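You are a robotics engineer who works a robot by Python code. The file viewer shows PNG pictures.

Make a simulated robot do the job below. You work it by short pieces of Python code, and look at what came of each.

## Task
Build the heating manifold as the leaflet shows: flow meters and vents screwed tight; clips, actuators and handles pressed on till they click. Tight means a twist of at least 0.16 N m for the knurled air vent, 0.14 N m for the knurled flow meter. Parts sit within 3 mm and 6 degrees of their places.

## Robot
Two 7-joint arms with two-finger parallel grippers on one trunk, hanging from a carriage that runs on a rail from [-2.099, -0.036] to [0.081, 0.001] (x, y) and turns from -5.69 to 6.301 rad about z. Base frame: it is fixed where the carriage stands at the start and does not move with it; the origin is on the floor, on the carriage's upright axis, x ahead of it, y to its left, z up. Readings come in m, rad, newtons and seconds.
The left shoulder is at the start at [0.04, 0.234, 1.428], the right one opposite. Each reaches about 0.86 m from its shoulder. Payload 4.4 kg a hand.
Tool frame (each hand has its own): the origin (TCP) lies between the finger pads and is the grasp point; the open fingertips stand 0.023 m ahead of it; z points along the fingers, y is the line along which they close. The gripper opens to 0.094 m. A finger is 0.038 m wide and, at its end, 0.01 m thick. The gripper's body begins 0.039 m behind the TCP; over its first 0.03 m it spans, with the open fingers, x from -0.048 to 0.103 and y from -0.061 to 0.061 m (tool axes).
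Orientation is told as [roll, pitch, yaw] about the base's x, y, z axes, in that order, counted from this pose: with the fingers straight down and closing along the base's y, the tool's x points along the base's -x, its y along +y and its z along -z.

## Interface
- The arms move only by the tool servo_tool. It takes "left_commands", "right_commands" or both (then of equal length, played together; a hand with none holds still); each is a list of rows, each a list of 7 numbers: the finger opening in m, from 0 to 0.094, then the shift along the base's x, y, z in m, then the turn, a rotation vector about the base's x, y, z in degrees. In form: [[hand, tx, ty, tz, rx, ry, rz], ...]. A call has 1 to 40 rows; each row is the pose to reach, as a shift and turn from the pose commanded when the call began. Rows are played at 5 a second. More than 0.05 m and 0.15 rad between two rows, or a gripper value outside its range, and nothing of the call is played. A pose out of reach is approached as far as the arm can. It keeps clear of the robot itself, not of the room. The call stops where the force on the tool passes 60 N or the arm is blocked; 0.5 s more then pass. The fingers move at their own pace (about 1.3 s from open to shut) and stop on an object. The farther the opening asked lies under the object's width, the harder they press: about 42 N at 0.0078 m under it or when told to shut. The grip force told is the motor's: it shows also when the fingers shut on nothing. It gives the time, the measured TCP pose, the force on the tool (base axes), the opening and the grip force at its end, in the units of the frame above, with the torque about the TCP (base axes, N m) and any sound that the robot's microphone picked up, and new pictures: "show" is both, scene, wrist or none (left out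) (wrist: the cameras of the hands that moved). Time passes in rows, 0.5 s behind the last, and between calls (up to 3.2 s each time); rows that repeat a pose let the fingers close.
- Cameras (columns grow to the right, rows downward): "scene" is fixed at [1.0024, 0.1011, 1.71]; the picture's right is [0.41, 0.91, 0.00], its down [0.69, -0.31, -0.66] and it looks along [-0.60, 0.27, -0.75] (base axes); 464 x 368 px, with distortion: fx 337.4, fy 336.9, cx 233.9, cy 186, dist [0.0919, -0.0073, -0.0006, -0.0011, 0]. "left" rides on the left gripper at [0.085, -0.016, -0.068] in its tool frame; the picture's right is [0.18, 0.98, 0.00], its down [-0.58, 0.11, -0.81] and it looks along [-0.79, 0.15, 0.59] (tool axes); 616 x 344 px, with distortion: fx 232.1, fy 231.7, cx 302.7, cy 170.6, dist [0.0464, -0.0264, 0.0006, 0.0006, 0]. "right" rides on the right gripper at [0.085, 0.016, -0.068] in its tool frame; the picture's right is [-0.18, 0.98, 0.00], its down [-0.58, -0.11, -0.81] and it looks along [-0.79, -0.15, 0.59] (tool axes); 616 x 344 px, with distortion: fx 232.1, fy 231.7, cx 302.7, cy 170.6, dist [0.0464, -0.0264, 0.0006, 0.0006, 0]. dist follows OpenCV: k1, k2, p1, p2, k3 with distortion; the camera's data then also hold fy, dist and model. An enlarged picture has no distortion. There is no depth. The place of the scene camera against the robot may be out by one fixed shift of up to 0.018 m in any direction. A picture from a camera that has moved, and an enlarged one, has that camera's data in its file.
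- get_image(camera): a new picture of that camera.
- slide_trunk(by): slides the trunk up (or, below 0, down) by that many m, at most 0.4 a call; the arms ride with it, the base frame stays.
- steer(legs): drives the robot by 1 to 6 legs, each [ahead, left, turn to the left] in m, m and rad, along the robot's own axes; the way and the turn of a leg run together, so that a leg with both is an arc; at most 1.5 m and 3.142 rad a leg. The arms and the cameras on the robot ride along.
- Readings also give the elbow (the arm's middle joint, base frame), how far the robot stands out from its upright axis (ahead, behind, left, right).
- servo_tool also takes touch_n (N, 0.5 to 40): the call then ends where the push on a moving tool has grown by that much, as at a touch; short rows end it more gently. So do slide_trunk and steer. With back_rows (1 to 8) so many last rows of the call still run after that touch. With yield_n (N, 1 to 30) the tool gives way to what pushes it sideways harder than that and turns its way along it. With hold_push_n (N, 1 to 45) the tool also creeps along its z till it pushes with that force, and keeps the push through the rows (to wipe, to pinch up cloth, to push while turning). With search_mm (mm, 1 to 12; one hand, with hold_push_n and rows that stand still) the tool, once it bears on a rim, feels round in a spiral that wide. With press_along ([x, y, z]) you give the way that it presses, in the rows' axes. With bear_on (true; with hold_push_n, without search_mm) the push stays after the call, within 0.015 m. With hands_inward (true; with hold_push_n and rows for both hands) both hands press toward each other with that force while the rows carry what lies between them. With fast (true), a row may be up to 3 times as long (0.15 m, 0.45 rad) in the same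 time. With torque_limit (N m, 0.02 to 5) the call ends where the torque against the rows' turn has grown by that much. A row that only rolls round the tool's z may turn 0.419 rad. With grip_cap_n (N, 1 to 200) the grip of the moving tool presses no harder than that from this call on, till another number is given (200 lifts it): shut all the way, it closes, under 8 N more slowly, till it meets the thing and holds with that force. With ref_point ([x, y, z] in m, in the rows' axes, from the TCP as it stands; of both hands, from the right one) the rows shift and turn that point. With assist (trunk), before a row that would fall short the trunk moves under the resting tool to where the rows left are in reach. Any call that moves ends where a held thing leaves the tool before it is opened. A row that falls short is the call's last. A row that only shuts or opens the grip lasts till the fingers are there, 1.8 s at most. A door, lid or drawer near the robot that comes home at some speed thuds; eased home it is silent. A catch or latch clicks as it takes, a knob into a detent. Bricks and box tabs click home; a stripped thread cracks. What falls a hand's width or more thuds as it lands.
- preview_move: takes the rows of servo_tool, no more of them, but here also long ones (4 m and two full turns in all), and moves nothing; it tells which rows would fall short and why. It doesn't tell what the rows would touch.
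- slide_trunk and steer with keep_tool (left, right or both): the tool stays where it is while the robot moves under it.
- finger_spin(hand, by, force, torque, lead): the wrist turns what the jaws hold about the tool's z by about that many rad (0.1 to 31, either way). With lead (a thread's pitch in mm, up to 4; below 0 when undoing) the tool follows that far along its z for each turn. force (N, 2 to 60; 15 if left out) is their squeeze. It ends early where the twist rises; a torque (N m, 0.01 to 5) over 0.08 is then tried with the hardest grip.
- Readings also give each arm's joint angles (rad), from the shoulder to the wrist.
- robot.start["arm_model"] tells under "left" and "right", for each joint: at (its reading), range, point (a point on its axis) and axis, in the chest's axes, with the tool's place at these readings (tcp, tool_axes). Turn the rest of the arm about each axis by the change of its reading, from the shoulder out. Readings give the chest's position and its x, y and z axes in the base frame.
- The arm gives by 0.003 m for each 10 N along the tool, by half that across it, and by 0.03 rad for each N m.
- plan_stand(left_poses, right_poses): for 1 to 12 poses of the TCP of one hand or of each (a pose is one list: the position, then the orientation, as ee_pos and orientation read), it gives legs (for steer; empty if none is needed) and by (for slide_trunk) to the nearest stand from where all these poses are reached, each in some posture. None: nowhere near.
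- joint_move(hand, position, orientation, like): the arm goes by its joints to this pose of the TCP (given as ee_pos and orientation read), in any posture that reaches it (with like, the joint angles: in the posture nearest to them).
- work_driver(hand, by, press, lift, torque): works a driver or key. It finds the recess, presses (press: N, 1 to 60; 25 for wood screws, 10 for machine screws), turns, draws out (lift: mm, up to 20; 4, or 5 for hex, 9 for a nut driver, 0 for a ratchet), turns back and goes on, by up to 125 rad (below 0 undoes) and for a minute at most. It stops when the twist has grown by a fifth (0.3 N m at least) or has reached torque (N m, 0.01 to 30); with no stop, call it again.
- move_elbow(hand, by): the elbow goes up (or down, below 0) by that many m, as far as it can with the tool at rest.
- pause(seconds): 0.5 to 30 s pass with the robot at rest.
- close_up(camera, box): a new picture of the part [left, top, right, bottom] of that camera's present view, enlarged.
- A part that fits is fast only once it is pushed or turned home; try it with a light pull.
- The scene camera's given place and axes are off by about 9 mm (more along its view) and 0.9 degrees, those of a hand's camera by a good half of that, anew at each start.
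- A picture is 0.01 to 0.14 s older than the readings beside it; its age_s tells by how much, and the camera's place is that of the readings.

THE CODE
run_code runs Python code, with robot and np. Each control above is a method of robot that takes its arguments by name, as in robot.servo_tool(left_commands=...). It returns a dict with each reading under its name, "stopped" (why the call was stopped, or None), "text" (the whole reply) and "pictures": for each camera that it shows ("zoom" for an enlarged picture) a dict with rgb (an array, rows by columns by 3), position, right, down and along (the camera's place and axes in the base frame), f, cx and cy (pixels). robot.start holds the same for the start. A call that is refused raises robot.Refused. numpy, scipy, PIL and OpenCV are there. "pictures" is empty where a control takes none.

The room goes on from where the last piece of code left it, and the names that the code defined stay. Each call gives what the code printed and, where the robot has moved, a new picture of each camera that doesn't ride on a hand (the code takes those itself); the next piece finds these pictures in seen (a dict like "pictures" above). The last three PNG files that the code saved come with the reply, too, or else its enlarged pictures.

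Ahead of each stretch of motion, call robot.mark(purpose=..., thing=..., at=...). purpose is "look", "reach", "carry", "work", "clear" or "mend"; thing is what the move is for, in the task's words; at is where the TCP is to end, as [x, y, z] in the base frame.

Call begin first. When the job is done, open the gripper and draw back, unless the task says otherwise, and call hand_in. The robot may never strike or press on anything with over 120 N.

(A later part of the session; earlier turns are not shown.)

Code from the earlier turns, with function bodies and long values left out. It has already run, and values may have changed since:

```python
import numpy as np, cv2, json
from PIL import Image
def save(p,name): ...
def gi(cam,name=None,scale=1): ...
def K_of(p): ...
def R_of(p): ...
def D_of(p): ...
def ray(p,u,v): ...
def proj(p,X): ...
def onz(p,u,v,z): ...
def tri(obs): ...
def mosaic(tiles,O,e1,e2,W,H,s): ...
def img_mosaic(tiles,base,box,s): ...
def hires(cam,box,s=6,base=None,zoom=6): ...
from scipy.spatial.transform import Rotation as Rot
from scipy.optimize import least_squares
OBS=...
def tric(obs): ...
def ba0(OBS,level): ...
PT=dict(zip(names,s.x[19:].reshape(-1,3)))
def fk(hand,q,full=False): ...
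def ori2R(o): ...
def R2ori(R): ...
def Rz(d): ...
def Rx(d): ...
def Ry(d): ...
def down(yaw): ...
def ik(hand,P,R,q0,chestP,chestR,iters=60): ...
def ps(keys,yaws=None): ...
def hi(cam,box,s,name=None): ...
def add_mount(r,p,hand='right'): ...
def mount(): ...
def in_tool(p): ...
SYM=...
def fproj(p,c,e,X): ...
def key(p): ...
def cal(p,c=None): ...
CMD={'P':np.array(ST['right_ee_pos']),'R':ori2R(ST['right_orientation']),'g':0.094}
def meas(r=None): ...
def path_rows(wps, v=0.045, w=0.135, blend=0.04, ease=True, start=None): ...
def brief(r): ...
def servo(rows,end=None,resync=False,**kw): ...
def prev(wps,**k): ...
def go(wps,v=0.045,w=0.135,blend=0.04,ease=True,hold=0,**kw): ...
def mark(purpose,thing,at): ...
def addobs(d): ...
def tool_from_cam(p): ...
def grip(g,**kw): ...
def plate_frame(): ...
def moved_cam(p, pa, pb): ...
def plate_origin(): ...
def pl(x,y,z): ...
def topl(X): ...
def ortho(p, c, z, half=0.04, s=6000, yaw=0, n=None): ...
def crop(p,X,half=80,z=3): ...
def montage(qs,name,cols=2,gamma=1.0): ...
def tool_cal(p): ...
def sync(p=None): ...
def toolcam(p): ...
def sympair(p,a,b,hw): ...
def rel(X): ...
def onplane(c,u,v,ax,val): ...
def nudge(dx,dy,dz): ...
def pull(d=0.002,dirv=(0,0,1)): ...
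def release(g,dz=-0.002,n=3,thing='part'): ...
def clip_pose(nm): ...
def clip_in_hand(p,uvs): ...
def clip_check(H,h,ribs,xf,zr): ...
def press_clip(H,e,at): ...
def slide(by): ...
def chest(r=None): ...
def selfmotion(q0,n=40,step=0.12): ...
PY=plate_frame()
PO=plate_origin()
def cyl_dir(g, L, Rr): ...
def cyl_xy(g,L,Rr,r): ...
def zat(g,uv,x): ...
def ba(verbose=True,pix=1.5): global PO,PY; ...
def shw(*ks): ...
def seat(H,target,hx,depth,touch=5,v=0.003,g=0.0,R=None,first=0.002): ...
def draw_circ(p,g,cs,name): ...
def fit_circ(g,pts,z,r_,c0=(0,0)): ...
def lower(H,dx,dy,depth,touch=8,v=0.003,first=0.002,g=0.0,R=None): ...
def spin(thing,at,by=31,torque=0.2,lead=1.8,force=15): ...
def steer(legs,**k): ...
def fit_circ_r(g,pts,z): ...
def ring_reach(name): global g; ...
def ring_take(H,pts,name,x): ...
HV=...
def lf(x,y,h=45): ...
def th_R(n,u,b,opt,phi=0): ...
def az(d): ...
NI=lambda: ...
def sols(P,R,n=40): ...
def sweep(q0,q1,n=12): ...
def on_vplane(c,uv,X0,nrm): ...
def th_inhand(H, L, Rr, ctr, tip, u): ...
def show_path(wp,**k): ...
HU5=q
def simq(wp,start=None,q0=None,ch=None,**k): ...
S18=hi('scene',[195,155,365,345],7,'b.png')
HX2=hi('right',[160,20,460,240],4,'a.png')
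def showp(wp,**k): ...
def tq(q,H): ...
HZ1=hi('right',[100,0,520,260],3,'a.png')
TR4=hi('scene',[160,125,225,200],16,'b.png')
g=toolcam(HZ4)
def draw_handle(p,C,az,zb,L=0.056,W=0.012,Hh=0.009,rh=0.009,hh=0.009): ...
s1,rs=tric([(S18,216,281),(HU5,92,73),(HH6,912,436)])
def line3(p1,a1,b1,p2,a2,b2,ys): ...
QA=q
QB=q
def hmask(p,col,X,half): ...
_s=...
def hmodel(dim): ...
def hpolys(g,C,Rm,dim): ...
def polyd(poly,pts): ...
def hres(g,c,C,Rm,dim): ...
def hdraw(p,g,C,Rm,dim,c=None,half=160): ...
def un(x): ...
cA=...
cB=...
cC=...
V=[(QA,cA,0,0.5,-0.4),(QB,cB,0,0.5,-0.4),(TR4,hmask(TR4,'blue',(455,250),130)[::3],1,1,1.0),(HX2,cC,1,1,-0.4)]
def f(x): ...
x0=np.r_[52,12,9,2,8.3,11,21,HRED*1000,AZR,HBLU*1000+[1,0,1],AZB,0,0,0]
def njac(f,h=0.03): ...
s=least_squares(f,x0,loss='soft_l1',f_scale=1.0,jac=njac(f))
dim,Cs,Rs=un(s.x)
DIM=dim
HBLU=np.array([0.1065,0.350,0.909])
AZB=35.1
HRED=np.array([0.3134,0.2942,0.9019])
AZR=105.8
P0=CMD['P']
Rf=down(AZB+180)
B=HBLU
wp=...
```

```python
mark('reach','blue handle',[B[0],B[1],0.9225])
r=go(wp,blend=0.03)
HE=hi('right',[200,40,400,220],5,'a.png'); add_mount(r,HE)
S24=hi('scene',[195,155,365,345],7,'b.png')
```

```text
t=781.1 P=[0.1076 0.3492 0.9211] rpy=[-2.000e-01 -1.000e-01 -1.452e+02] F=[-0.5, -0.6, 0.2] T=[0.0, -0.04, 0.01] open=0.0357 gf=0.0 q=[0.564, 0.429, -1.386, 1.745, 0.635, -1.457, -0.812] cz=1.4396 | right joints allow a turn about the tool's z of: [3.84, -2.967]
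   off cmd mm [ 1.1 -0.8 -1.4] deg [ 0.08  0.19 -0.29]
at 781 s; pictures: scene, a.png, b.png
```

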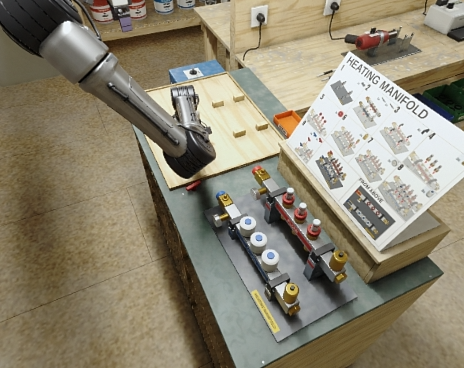

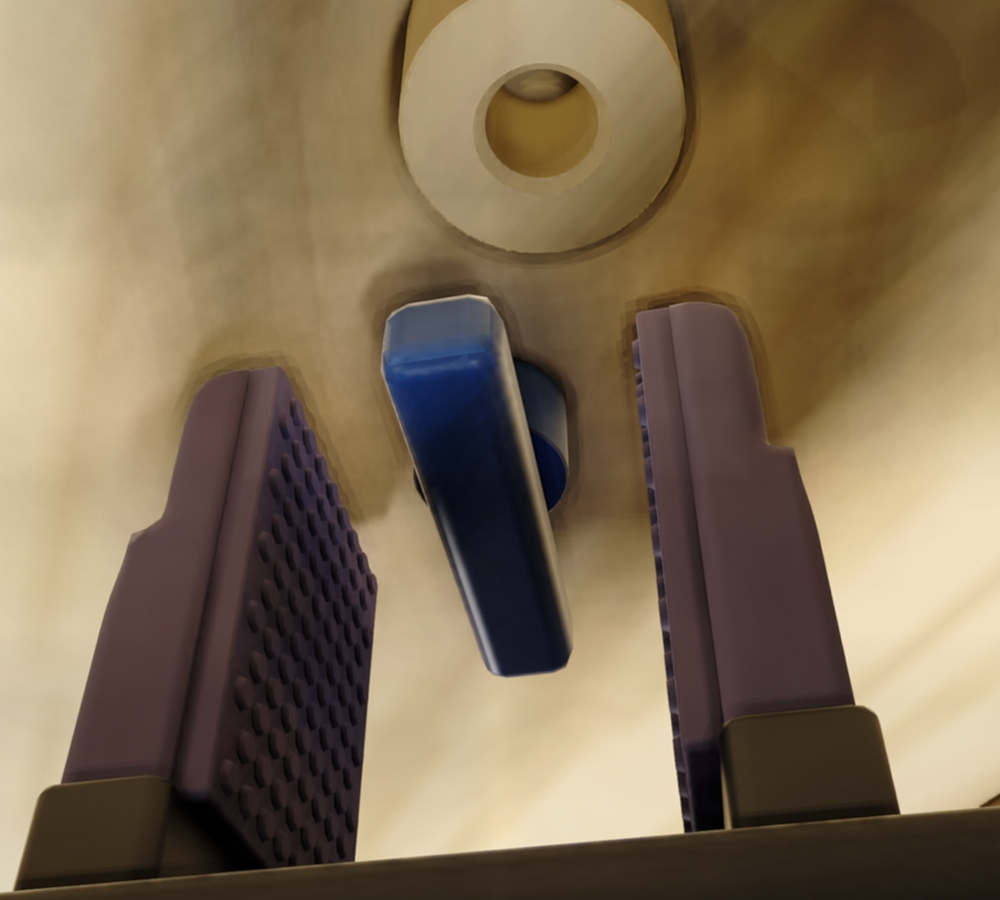

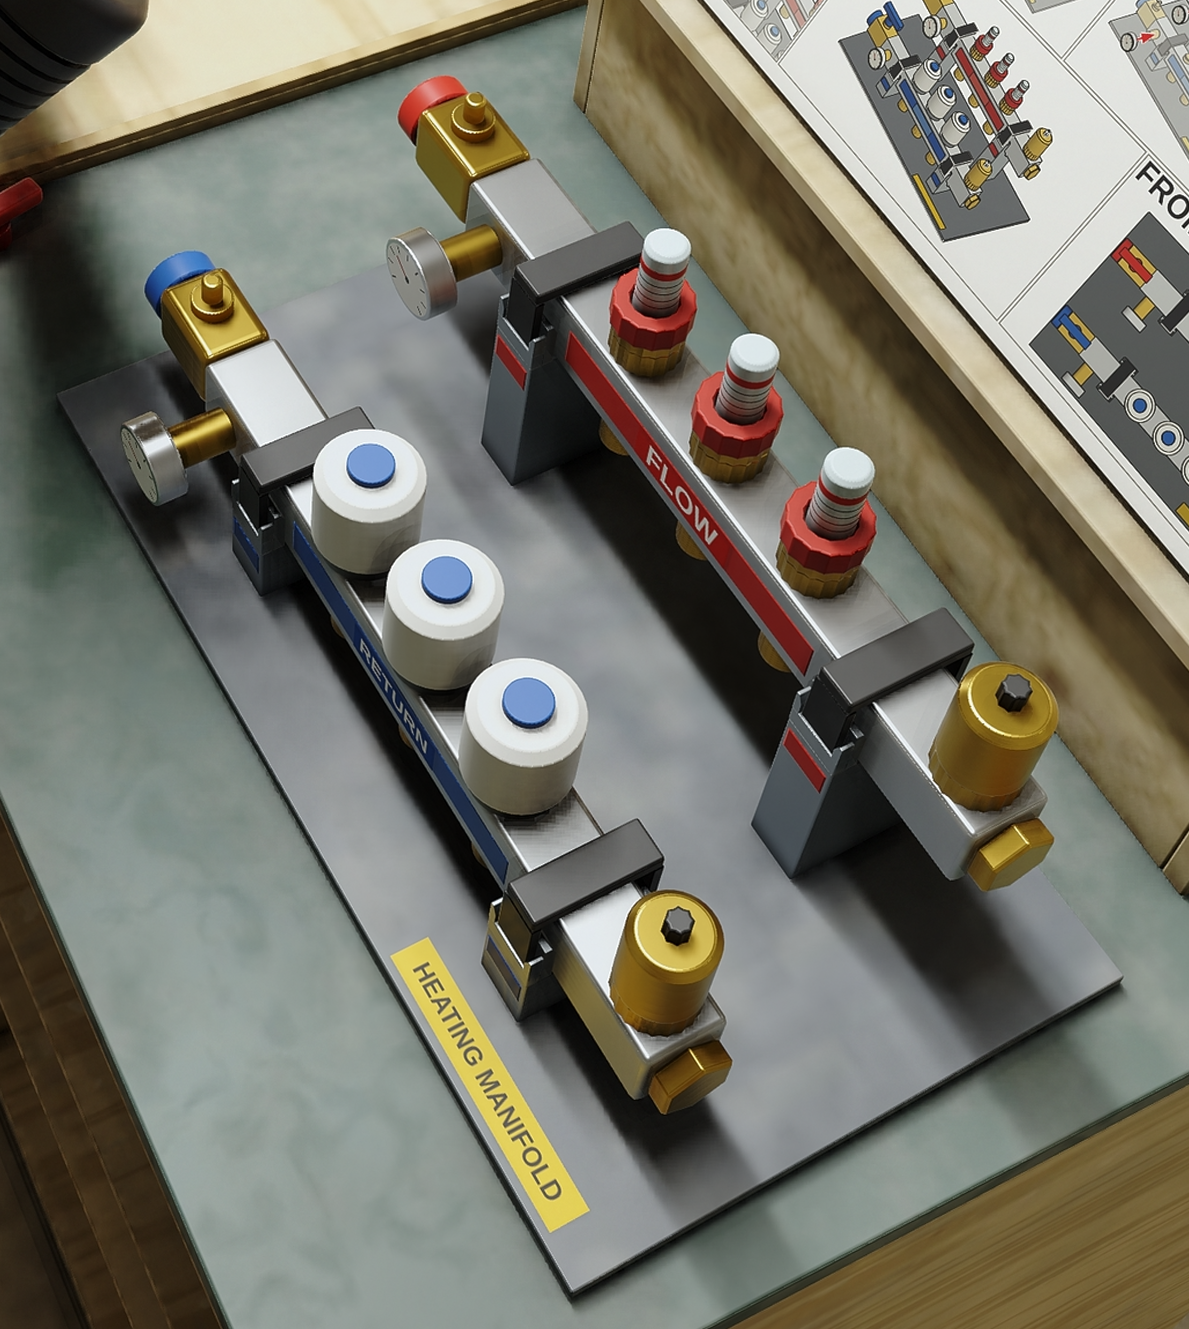

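```python
FL=np.diag([1.,-1,-1])
def fit_h(H,c,x0,tilt=False,name='a.png',half=250,wz=None):
    g=toolcam(H); c=np.array(c,float)
    def un2(x): return x[:3]/1000,Rot.from_rotvec(np.radians([x[4],x[5],0])).as_matrix()@Rz(x[3])@FL
    def f(x):
        C,Rm=un2(x); return np.r_[hres(g,c,C,Rm,DIM)-0.4,x[4:6]/(1.0 if tilt else 0.05),[] if wz is None else [(x[2]-x0[2])/wz]]
    s=least_squares(f,np.r_[x0,0,0],loss='soft_l1',jac=njac(f)); C,Rm=un2(s.x)
    print('top centre, yaw, tilt',s.x.round(2),'hub bottom',((C+Rm@[0,0,-DIM[6]])*1000).round(2),'res',np.median(np.abs(s.fun)).round(2))
    Image.fromarray(cv2.resize(hdraw(H,g,C,Rm,DIM,c,half=half),None,fx=1.5,fy=1.5)).save(name); return s.x
cE=[(385,322),(392,310),(412,302),(470,294),(488,297),(503,320),(513,357),(535,455),(555,545),(573,640),(568,664),(555,672),(505,678),(490,673),(483,662),(450,565),(415,468),(395,410),(381,370),(530,362),(550,376),(563,393),(567,415),(569,470),(564,495),(552,509),(415,485),(420,497)]
x=fit_h(HE,cE,[0,0,12,0])
print(tool_cal(HE)[0])
g=toolcam(HE); print('finger tip corners',zat(g,(277,367),0.019),zat(g,(637,311),0.019), sympair(g,(277,367),(637,311)) if 'sympair' in globals() else '')
```

```text
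top centre, yaw, tilt [ 2.500e-01 -0.000e+00  1.053e+01 -1.600e-01 -1.000e-02 -0.000e+00] hub bottom [ 0.25 -0.   32.23] res 0.4
[0.10907322 0.34940511 0.92155029]
Traceback (most recent call last):
  File "code173", line 13, in <module>
    g=toolcam(HE); print('finger tip corners',zat(g,(277,367),0.019),zat(g,(637,311),0.019), sympair(g,(277,367),(637,311)) if 'sympair' in globals() else '')
                                                                                             ~~~~~~~^^^^^^^^^^^^^^^^^^^^^^^
TypeError: sympair() missing 1 required positional argument: 'hw'
at 781 s; pictures: a.png
```

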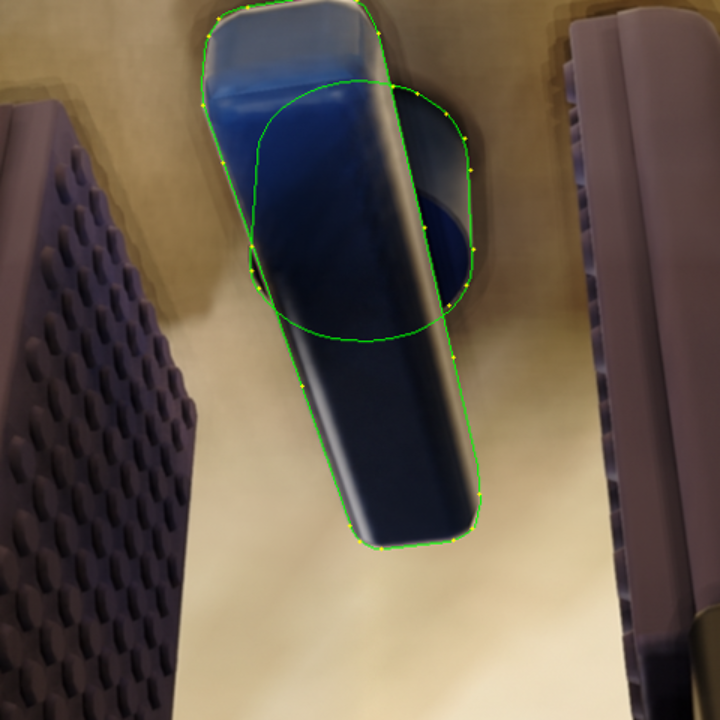

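```python
g=toolcam(HE)
def yat(g,uv,y):
    d=ray(g,*uv); return (g['position']+d*(y-g['position'][1])/d[1])*1000
print(yat(g,(277,367),-0.0185).round(1),yat(g,(377,590),-0.0185).round(1),zat(g,(277,367),0.019).round(1),zat(g,(637,311),0.019).round(1))
print(SYM)
print('W1 in tool at z', [(z,(onz(g,541,127,z)*1000).round(1),fit_circ_r(g,[(399,120),(415,190),(460,235),(535,254),(610,238),(665,185),(685,110),(670,50),(420,40)],z)) for z in (0.018,0.019,0.020)])
gw=cal(HZ1); print(fit_circ_r(gw,[(934,225),(940,205),(965,193),(990,197),(999,212),(992,235),(970,248),(945,246)],0.9019))
print(tric([(HE,541,127),(TR4,577,354),(HZ1,966,222)]),PT['W1'])
```

```text
[ 20.3 -18.5  20.7] [-17.5 -18.5  21.6] [ 19.  -19.2  22.5] [19.  18.6 22.8]
[((344, 166), (1070, 54), (0.019, 0.0477, 0.023)), ((454, 329), (1042, 258), (-0.019, 0.0477, 0.023)), ((181, 661), (1175, 591), None), ((381, 647), (924, 608), None), ((222, 503), (1193, 405), None), ((150, 571), (1245, 478), None), ((55, 801), (1345, 737), None)]
W1 in tool at z [(0.018, array([42.5, 12.5, 18. ]), array([42.19, 12.42, 11.93])), (0.019, array([41.9, 12.4, 19. ]), array([41.63, 12.35, 12.06])), (0.02, array([41.4, 12.4, 20. ]), array([41.07, 12.27, 12.19]))]
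[149.78 364.39  12.78]
(array([0.14979422, 0.362975  , 0.90114548]), array([0.00015   , 0.00049232, 0.00052168])) [0.15089021 0.36283361 0.90186951]
at 781 s; pictures: none, as the robot has not moved
```

```python
Pg,Rg=sync(HE)
d=np.array([0,0,0.0033])+Pg*0
d[:2]=(meas()[0]-Pg)[:2]*0
mark('reach','blue handle',Pg+d)
r=servo([[0.022,*d,0,0,0],[0.0,*d,0,0,0]]+[[0.0,*d,0,0,0]]*3)
HE2=hi('right',[200,40,400,220],5,'a.png'); add_mount(r,HE2)
```

```text
t=782.7 P=[0.1087 0.3492 0.9243] rpy=[-2.000e-01 -1.000e-01 -1.452e+02] F=[0.5, -0.6, 0.3] T=[-0.01, 0.0, 0.02] open=0.0106 gf=42.0 q=[0.567, 0.433, -1.384, 1.754, 0.637, -1.464, -0.81] cz=1.4396 | right_mean force: [0.37, 0.09, 0.0] / right joints allow a turn about the tool's z of: [3.84, -2.967]
   off cmd mm [ 0.4 -0.1 -0.3] deg [ 0.02  0.01 -0.02]
at 783 s; pictures: scene, a.png
```

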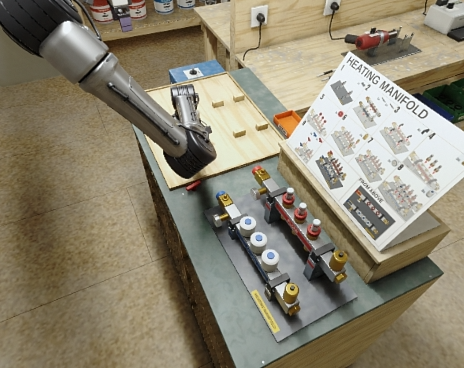

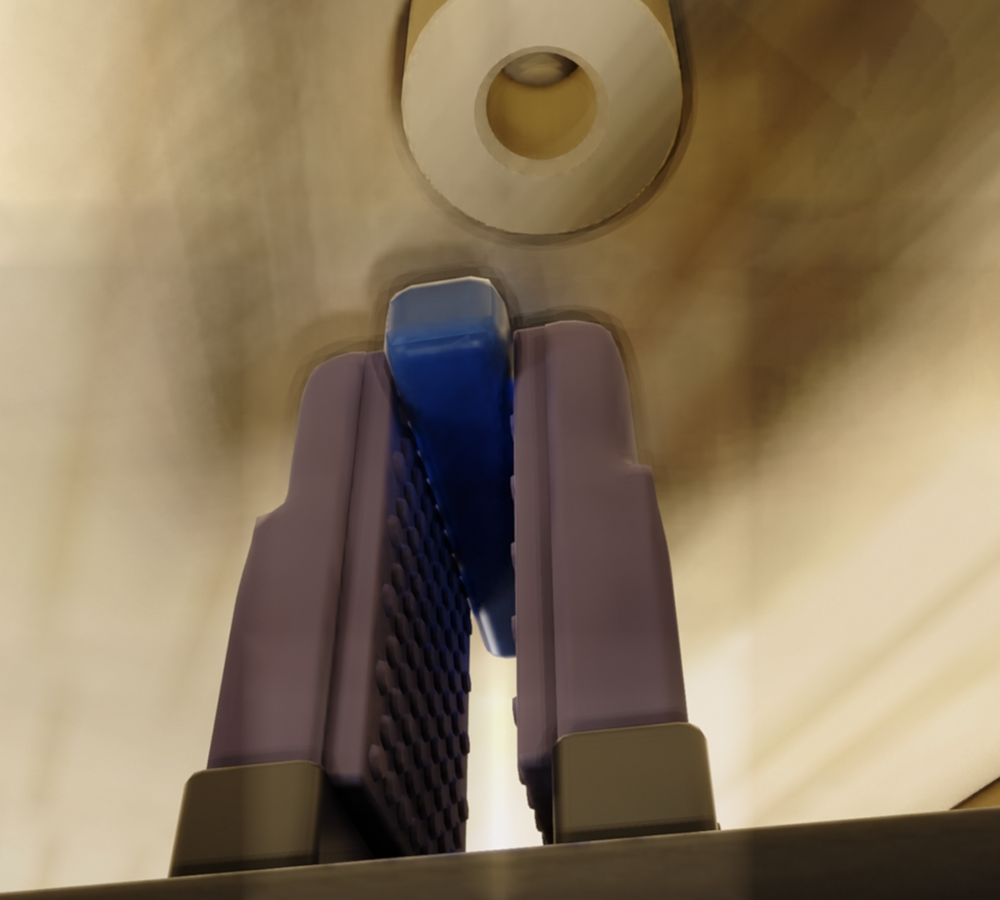

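```python
cE2=[(389,303),(396,292),(415,284),(472,276),(489,279),(505,302),(512,330),(384,350),(398,392),(470,600),(487,649),(495,655),(512,658)]
xh=fit_h(HE2,cE2,[0.2,0,13.8,0],wz=0.5)
q=crop(S24,pl(-0.185,0,0.08),half=60,z=6); save(q,'b.png'); QS=q
q=crop(S24,pl(-0.185,0.12,0.13),half=60,z=6); save(q,'c.png'); QR=q
```

```text
top centre, yaw, tilt [-2.000e-02  7.000e-02  1.372e+01 -1.700e-01 -0.000e+00  1.000e-02] hub bottom [-1.000e-02  7.000e-02  3.543e+01] res 0.45
at 783 s; pictures: a.png, b.png, c.png
```

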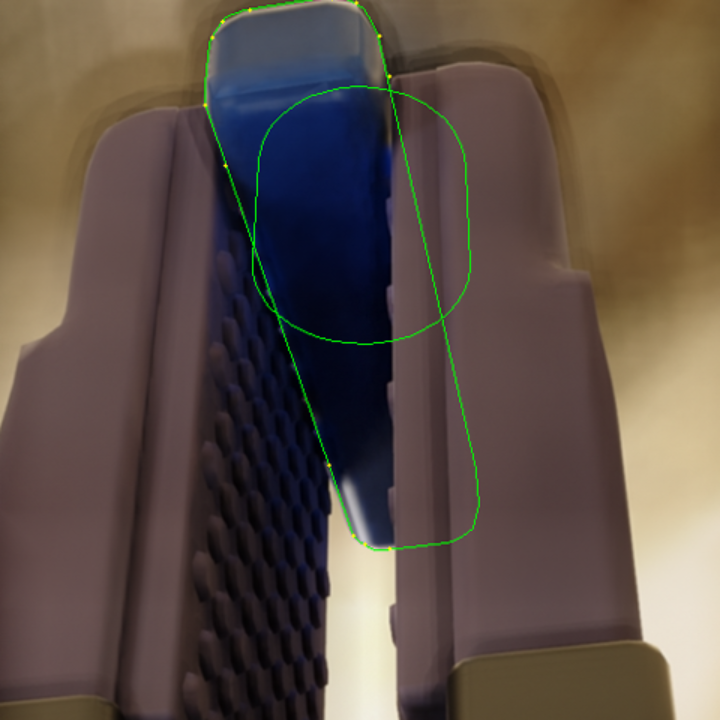

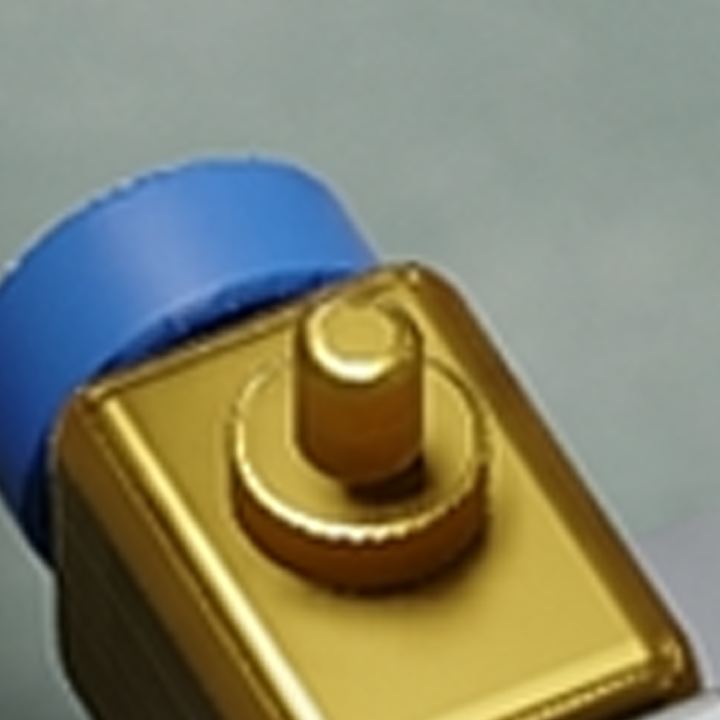

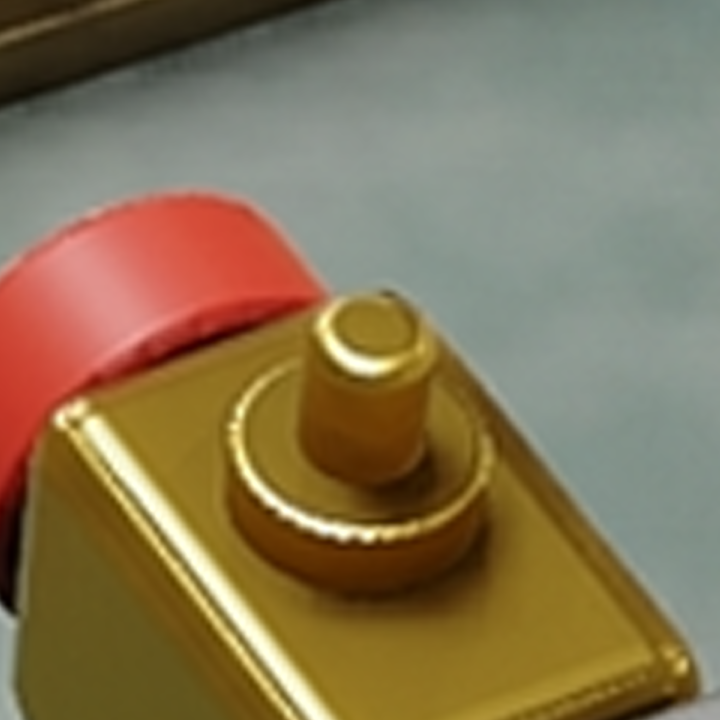

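```python
gw=cal(HU5)
for k in ['P1','B1a','B1b']: print(k,proj(gw,PT[k]).round(0))
q1=crop(S18,s1,half=50,z=5)
addobs({'P1':[(HU5,235,644)],'B1b':[(HU5,888,397)]})
q=crop(HU5,s1,half=130,z=3); save(q,'a.png'); QU=q
print(len(OBS.get('Bs',[])))
for z in (82,83,84): print(z,(topl(onz(cal(QS),360,333,PO[2]+z/1000))*1000).round(1),(topl(onz(cal(QR),374,326,PO[2]+(z+52)/1000))*1000).round(1))
shw('Bp1','Rp1','Bp4','Rp4'); print(PT['bstem']-PT['bp1'],PT['rstem']-PT['rp1'],np.linalg.norm((PT['bstem']-PT['bp1'])[:2]),np.linalg.norm((PT['rstem']-PT['rp1'])[:2]))
```

```text
P1 [[227. 645.]]
B1a [[743. 416.]]
B1b [[881. 397.]]
0
82 [-185.9    0.2   82. ] [-184.5  120.3  134. ]
83 [-185.1   -0.2   83. ] [-183.7  119.7  135. ]
84 [-184.4   -0.6   84. ] [-182.9  119.2  136. ]
{'Bp1': [-53.9, 0.1, 74.0], 'Rp1': [-54.3, 120.0, 125.9], 'Bp4': [146.2, 0.1, 75.0], 'Rp4': [144.8, 119.6, 126.2]}
[-0.13043348 -0.0024554   0.00798033] [-0.13004515 -0.00178181  0.00696771] 0.13045658613245426 0.130057353060979
at 783 s; pictures: a.png
```

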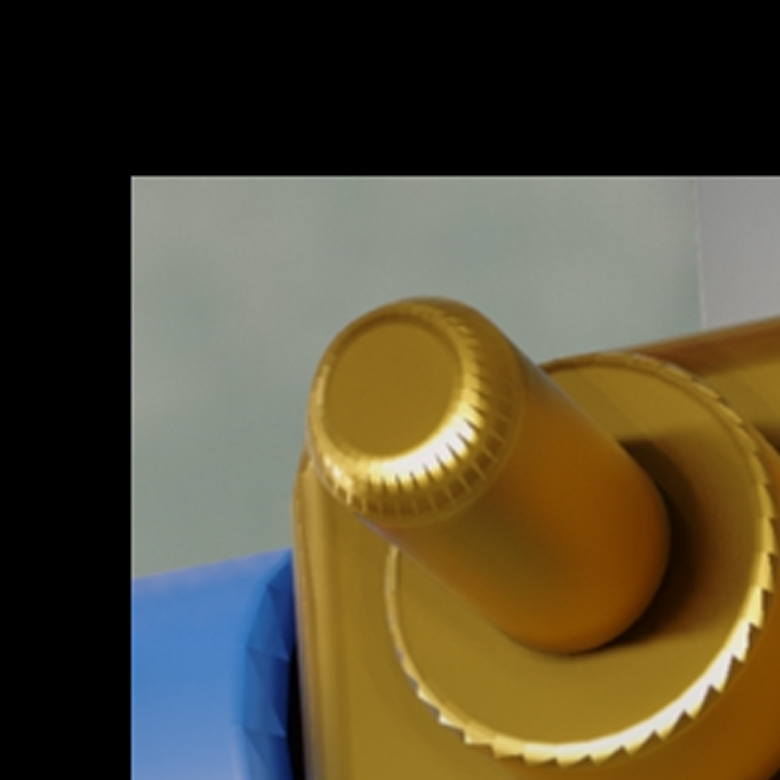

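```python
BS=np.array([-0.1857,0.0001,0.0822]); RS=np.array([-0.1843,0.1201,0.1342])
P0=CMD['P']; Rp=down(PY+180)
wp=[(P0+[0,0,0.04],None,0),([0.20,0.349,1.01],down(205),0),(pl(BS[0]-0.03,BS[1],0.148),Rp,0),(pl(BS[0],BS[1],0.140),Rp,0),(pl(BS[0],BS[1],0.123),Rp,0)]
pr=prev(wp,blend=0.03)
assert 'every row' in pr['text']
mark('carry','blue handle',pl(BS[0],BS[1],0.108))
r=go(wp,blend=0.03)
HE3=hi('right',[140,0,480,220],4,'a.png'); add_mount(r,HE3)
S25=hi('scene',[195,160,275,240],13,'b.png')
gw=cal(HE3)
for k in ['P1','P2','B1a','B1b','B1c','R1a','R1b','R1c']: print(k,proj(gw,PT[k]).round(0))
print((topl(tool_cal(HE3)[0])*1000).round(1),(topl(meas()[0])*1000).round(1),np.degrees(R2ori(tool_cal(HE3)[1])))
```

```text
11 every row is in reach
t=785.4 P=[0.4461 0.3486 1.0115] rpy=[ 1.000e-01  1.000e-01 -1.764e+02] F=[-0.2, 0.1, -0.8] T=[-0.03, 0.01, -0.01] open=0.0106 gf=41.8 q=[0.38, 1.304, -1.082, 2.065, 0.977, -1.134, -0.728] cz=1.4396 | right joints allow a turn about the tool's z of: [3.84, -2.269]
   off cmd mm [ 1.  -0.7  1.3] deg [-0.11 -0.06  0.16]
P1 [[915. 289.]]
P2 [[ -1. 438.]]
B1a [[ 729. -357.]]
B1b [[ 707. -664.]]
B1c [[ 368. -265.]]
R1a [[ -13. -169.]]
R1b [[-150. -405.]]
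R1c [[-306.  -91.]]
[-185.3    0.4  125.7] [-184.7   -0.6  124.3] [ 1.49749134e-01  4.43798483e-02 -1.76395338e+02]
at 785 s; pictures: scene, a.png, b.png
```

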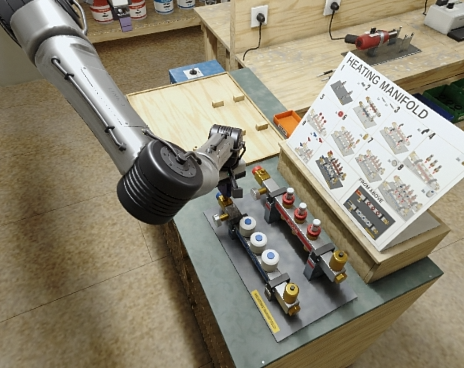

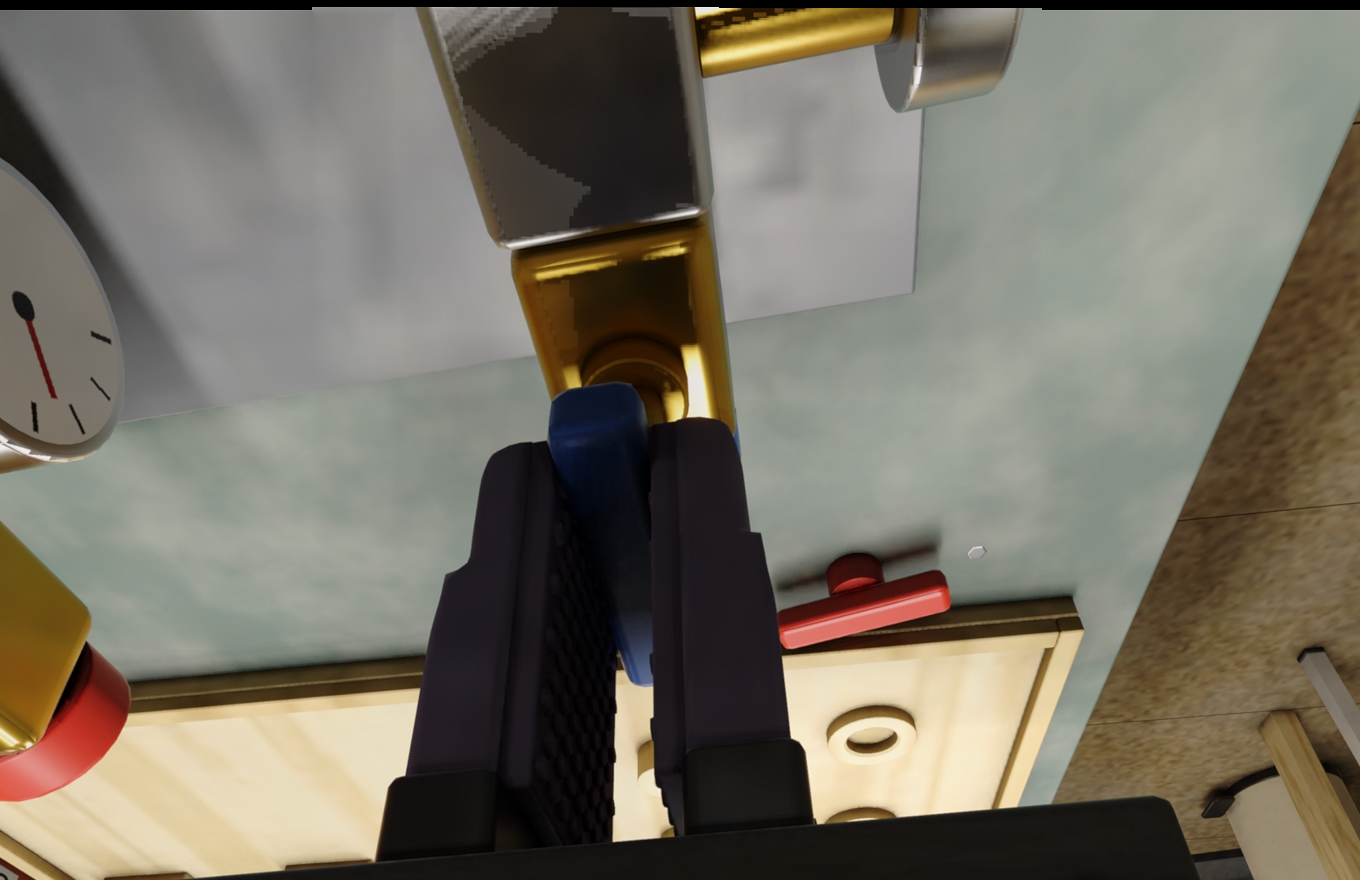

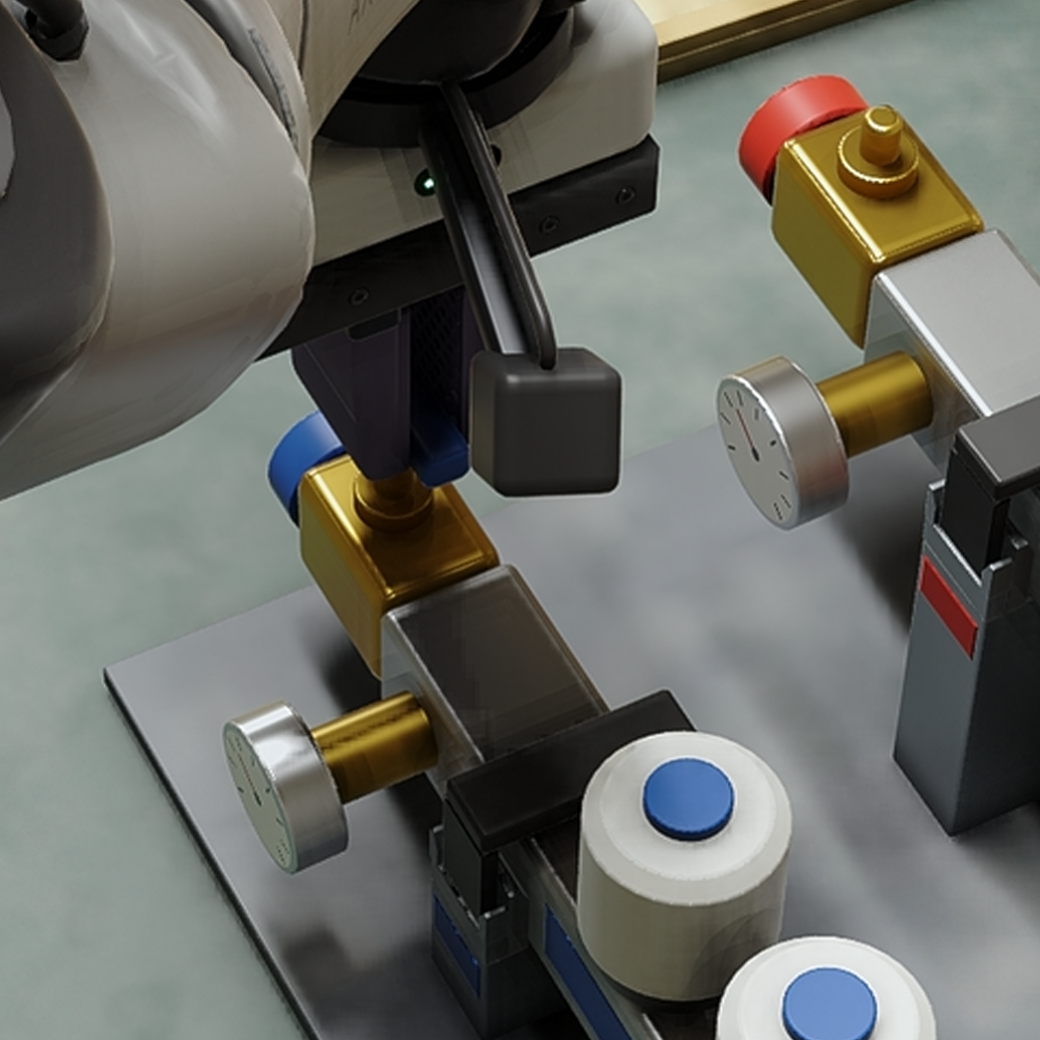

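```python
addobs({'P1':[(HE3,914,292)],'bolt2':[(HE3,977,552)]})
ba(); Pt,Rt=tool_cal(HE3); print((topl(Pt)*1000).round(1),np.degrees(R2ori(Rt)))
gs=cal(QS); X=pl(*BS)
def zon(g,uv,X):
    d=ray(g,*uv); t=((X-g['position'])[:2]@d[:2])/(d[:2]@d[:2]); return g['position']+t*d
print('collar top',(topl(zon(gs,(360,442),X))*1000).round(1))
zc=zon(gs,(360,442),X)[2]
print(fit_circ_r(gs,[(236,440),(250,490),(300,525),(360,537),(430,520),(478,475),(485,430),(450,370),(260,385)],zc), X)
Q1=crop(HE3,X-[0,0,0.012],half=110,z=5); Image.fromarray(np.clip(Q1['rgb'].astype(float)*2,0,255).astype(np.uint8)).save('a.png')
Q2=crop(S25,X+[0,0,0.008],half=110,z=5); Image.fromarray(np.clip(Q2['rgb'].astype(float)*2,0,255).astype(np.uint8)).save('b.png')
```

```text
right [  1.   -1.1 -10.3] [-0.1   0.55  0.03] cost 148.9 rms 0.85 PY 3.43 PO [0.6305 0.3603 0.8872]
  big standc right 1405 447 [-0.7  6. ]
[-184.9    0.   125.6] [ 1.63630309e-01  5.71307809e-02 -1.76361880e+02]
collar top [-185.7    0.    70.4]
[444.9  349.31   8.62] [0.4451186 0.3492617 0.9693989]
at 785 s; pictures: a.png, b.png
```

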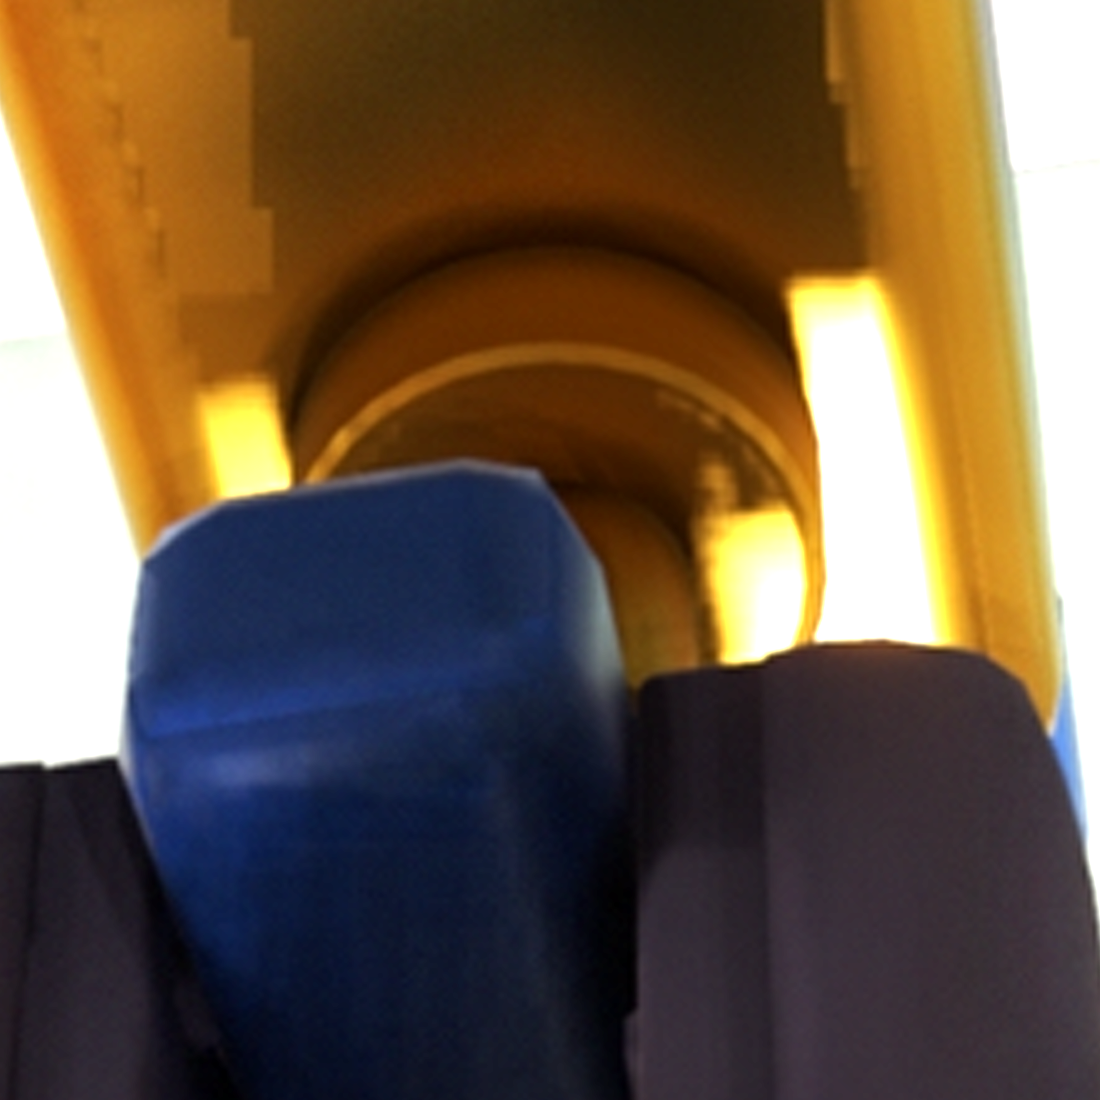

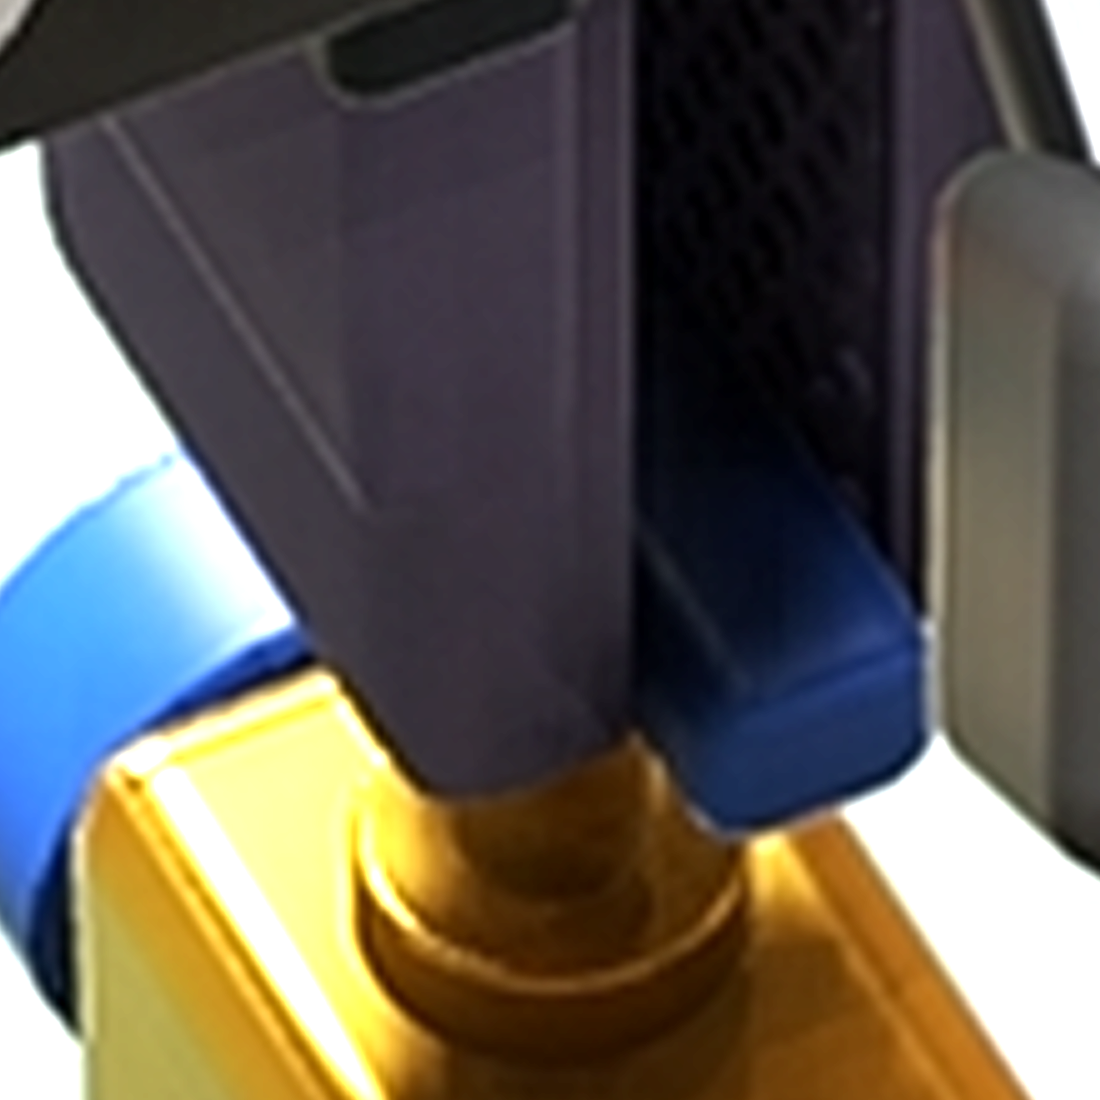

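```python
g1=tq(Q1,HE3)
rim=[(312,478),(350,430),(410,385),(480,358),(550,350),(630,360),(700,392),(760,445),(800,510),(812,580),(805,635)]
for z in (0.053,0.054,0.055,0.056): print(z,fit_circ_r(g1,rim,z))
# lever end in the scene picture -> height of the hand
gs=cal(Q2); c=np.array([(690,805),(725,835),(760,830),(880,795),(920,760),(930,720),(925,650),(900,600),(820,480),(650,745)],float)
for dx in (-0.001,0,0.001):
    def f(x): 
        C=Pt+Rt@[0,0,0.0137]+Rz(PY)@[dx,x[0]/1000,x[1]/1000]; return polyd(hpolys(gs,C,Rz(PY+0.2),DIM)[0],c)
    s=least_squares(f,[0,0],jac=njac(f),loss='soft_l1',f_scale=3); print(dx,s.x.round(2),np.abs(s.fun).mean().round(1))
cE3=[(145,560),(165,530),(215,503),(465,458),(538,472),(600,565),(622,660),(120,755),(150,840),(235,1095)]
xh2=fit_h(Q1 if False else {**Q1,**{k:HE3[k] for k in ('position','right','down','along')}},cE3,[0,0,13.7,0],wz=0.05,half=600)
```

```text
0.053 [-0.2  -0.24  8.59]
0.054 [-0.94 -0.39  8.65]
0.055 [-1.69 -0.54  8.72]
0.056 [-2.43 -0.69  8.79]
-0.001 [ 0.15 -2.  ] 4.4
0 [-0.37 -0.61] 4.6
0.001 [-0.9   0.78] 4.7
top centre, yaw, tilt [-2.000e-02 -1.100e-01  1.368e+01  1.000e-01 -0.000e+00  1.000e-02] hub bottom [-2.000e-02 -1.000e-01  3.538e+01] res 0.45
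at 785 s; pictures: a.png
```

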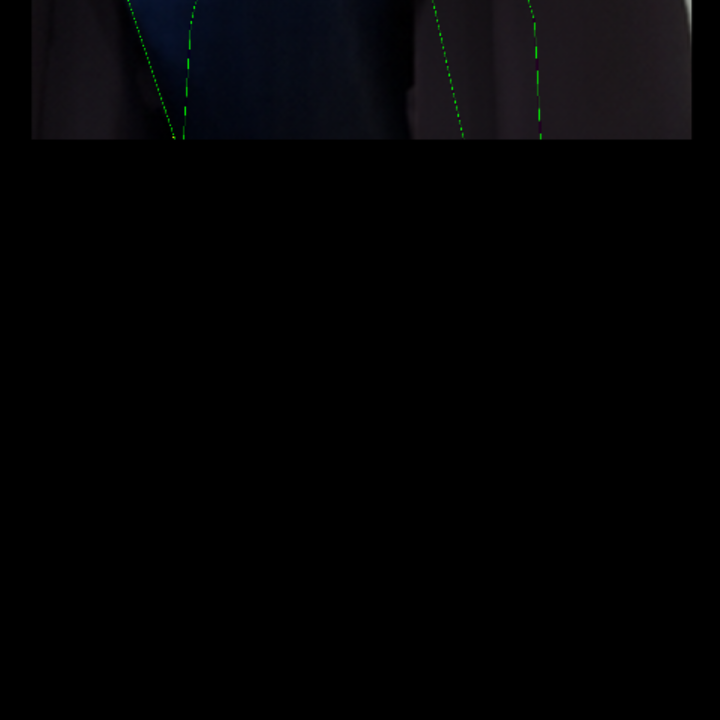

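```python
mark('work','blue handle',pl(BS[0],BS[1],0.106))
r=lower(HE3,-0.0009,0.0003,0.028,touch=20,v=0.003,first=0.003,R=down(PY+180))
HE4=hi('right',[140,0,480,220],4,'a.png')
S26=hi('scene',[195,160,275,240],13,'b.png')
```

```text
t=787.4 P=[0.4459 0.3482 1.0041] rpy=[   0.5    0.2 -176.4] F=[-0.1, -0.9, 3.0] T=[-0.05, -0.04, -0.01] open=0.0106 gf=41.9 q=[0.377, 1.288, -1.084, 2.044, 0.972, -1.133, -0.733] cz=1.4395 | right joints allow a turn about the tool's z of: [5.236, -2.269] / stopped in row 8 (right hand): the force on the tool changed by as much as was asked; the commanded pose now lies on the row's line, as far along as the tool got
   off cmd mm [0. 0. 0.] deg [0. 0. 0.]
[-185.    -1.   116.9]
at 787 s; pictures: scene, a.png, b.png
```

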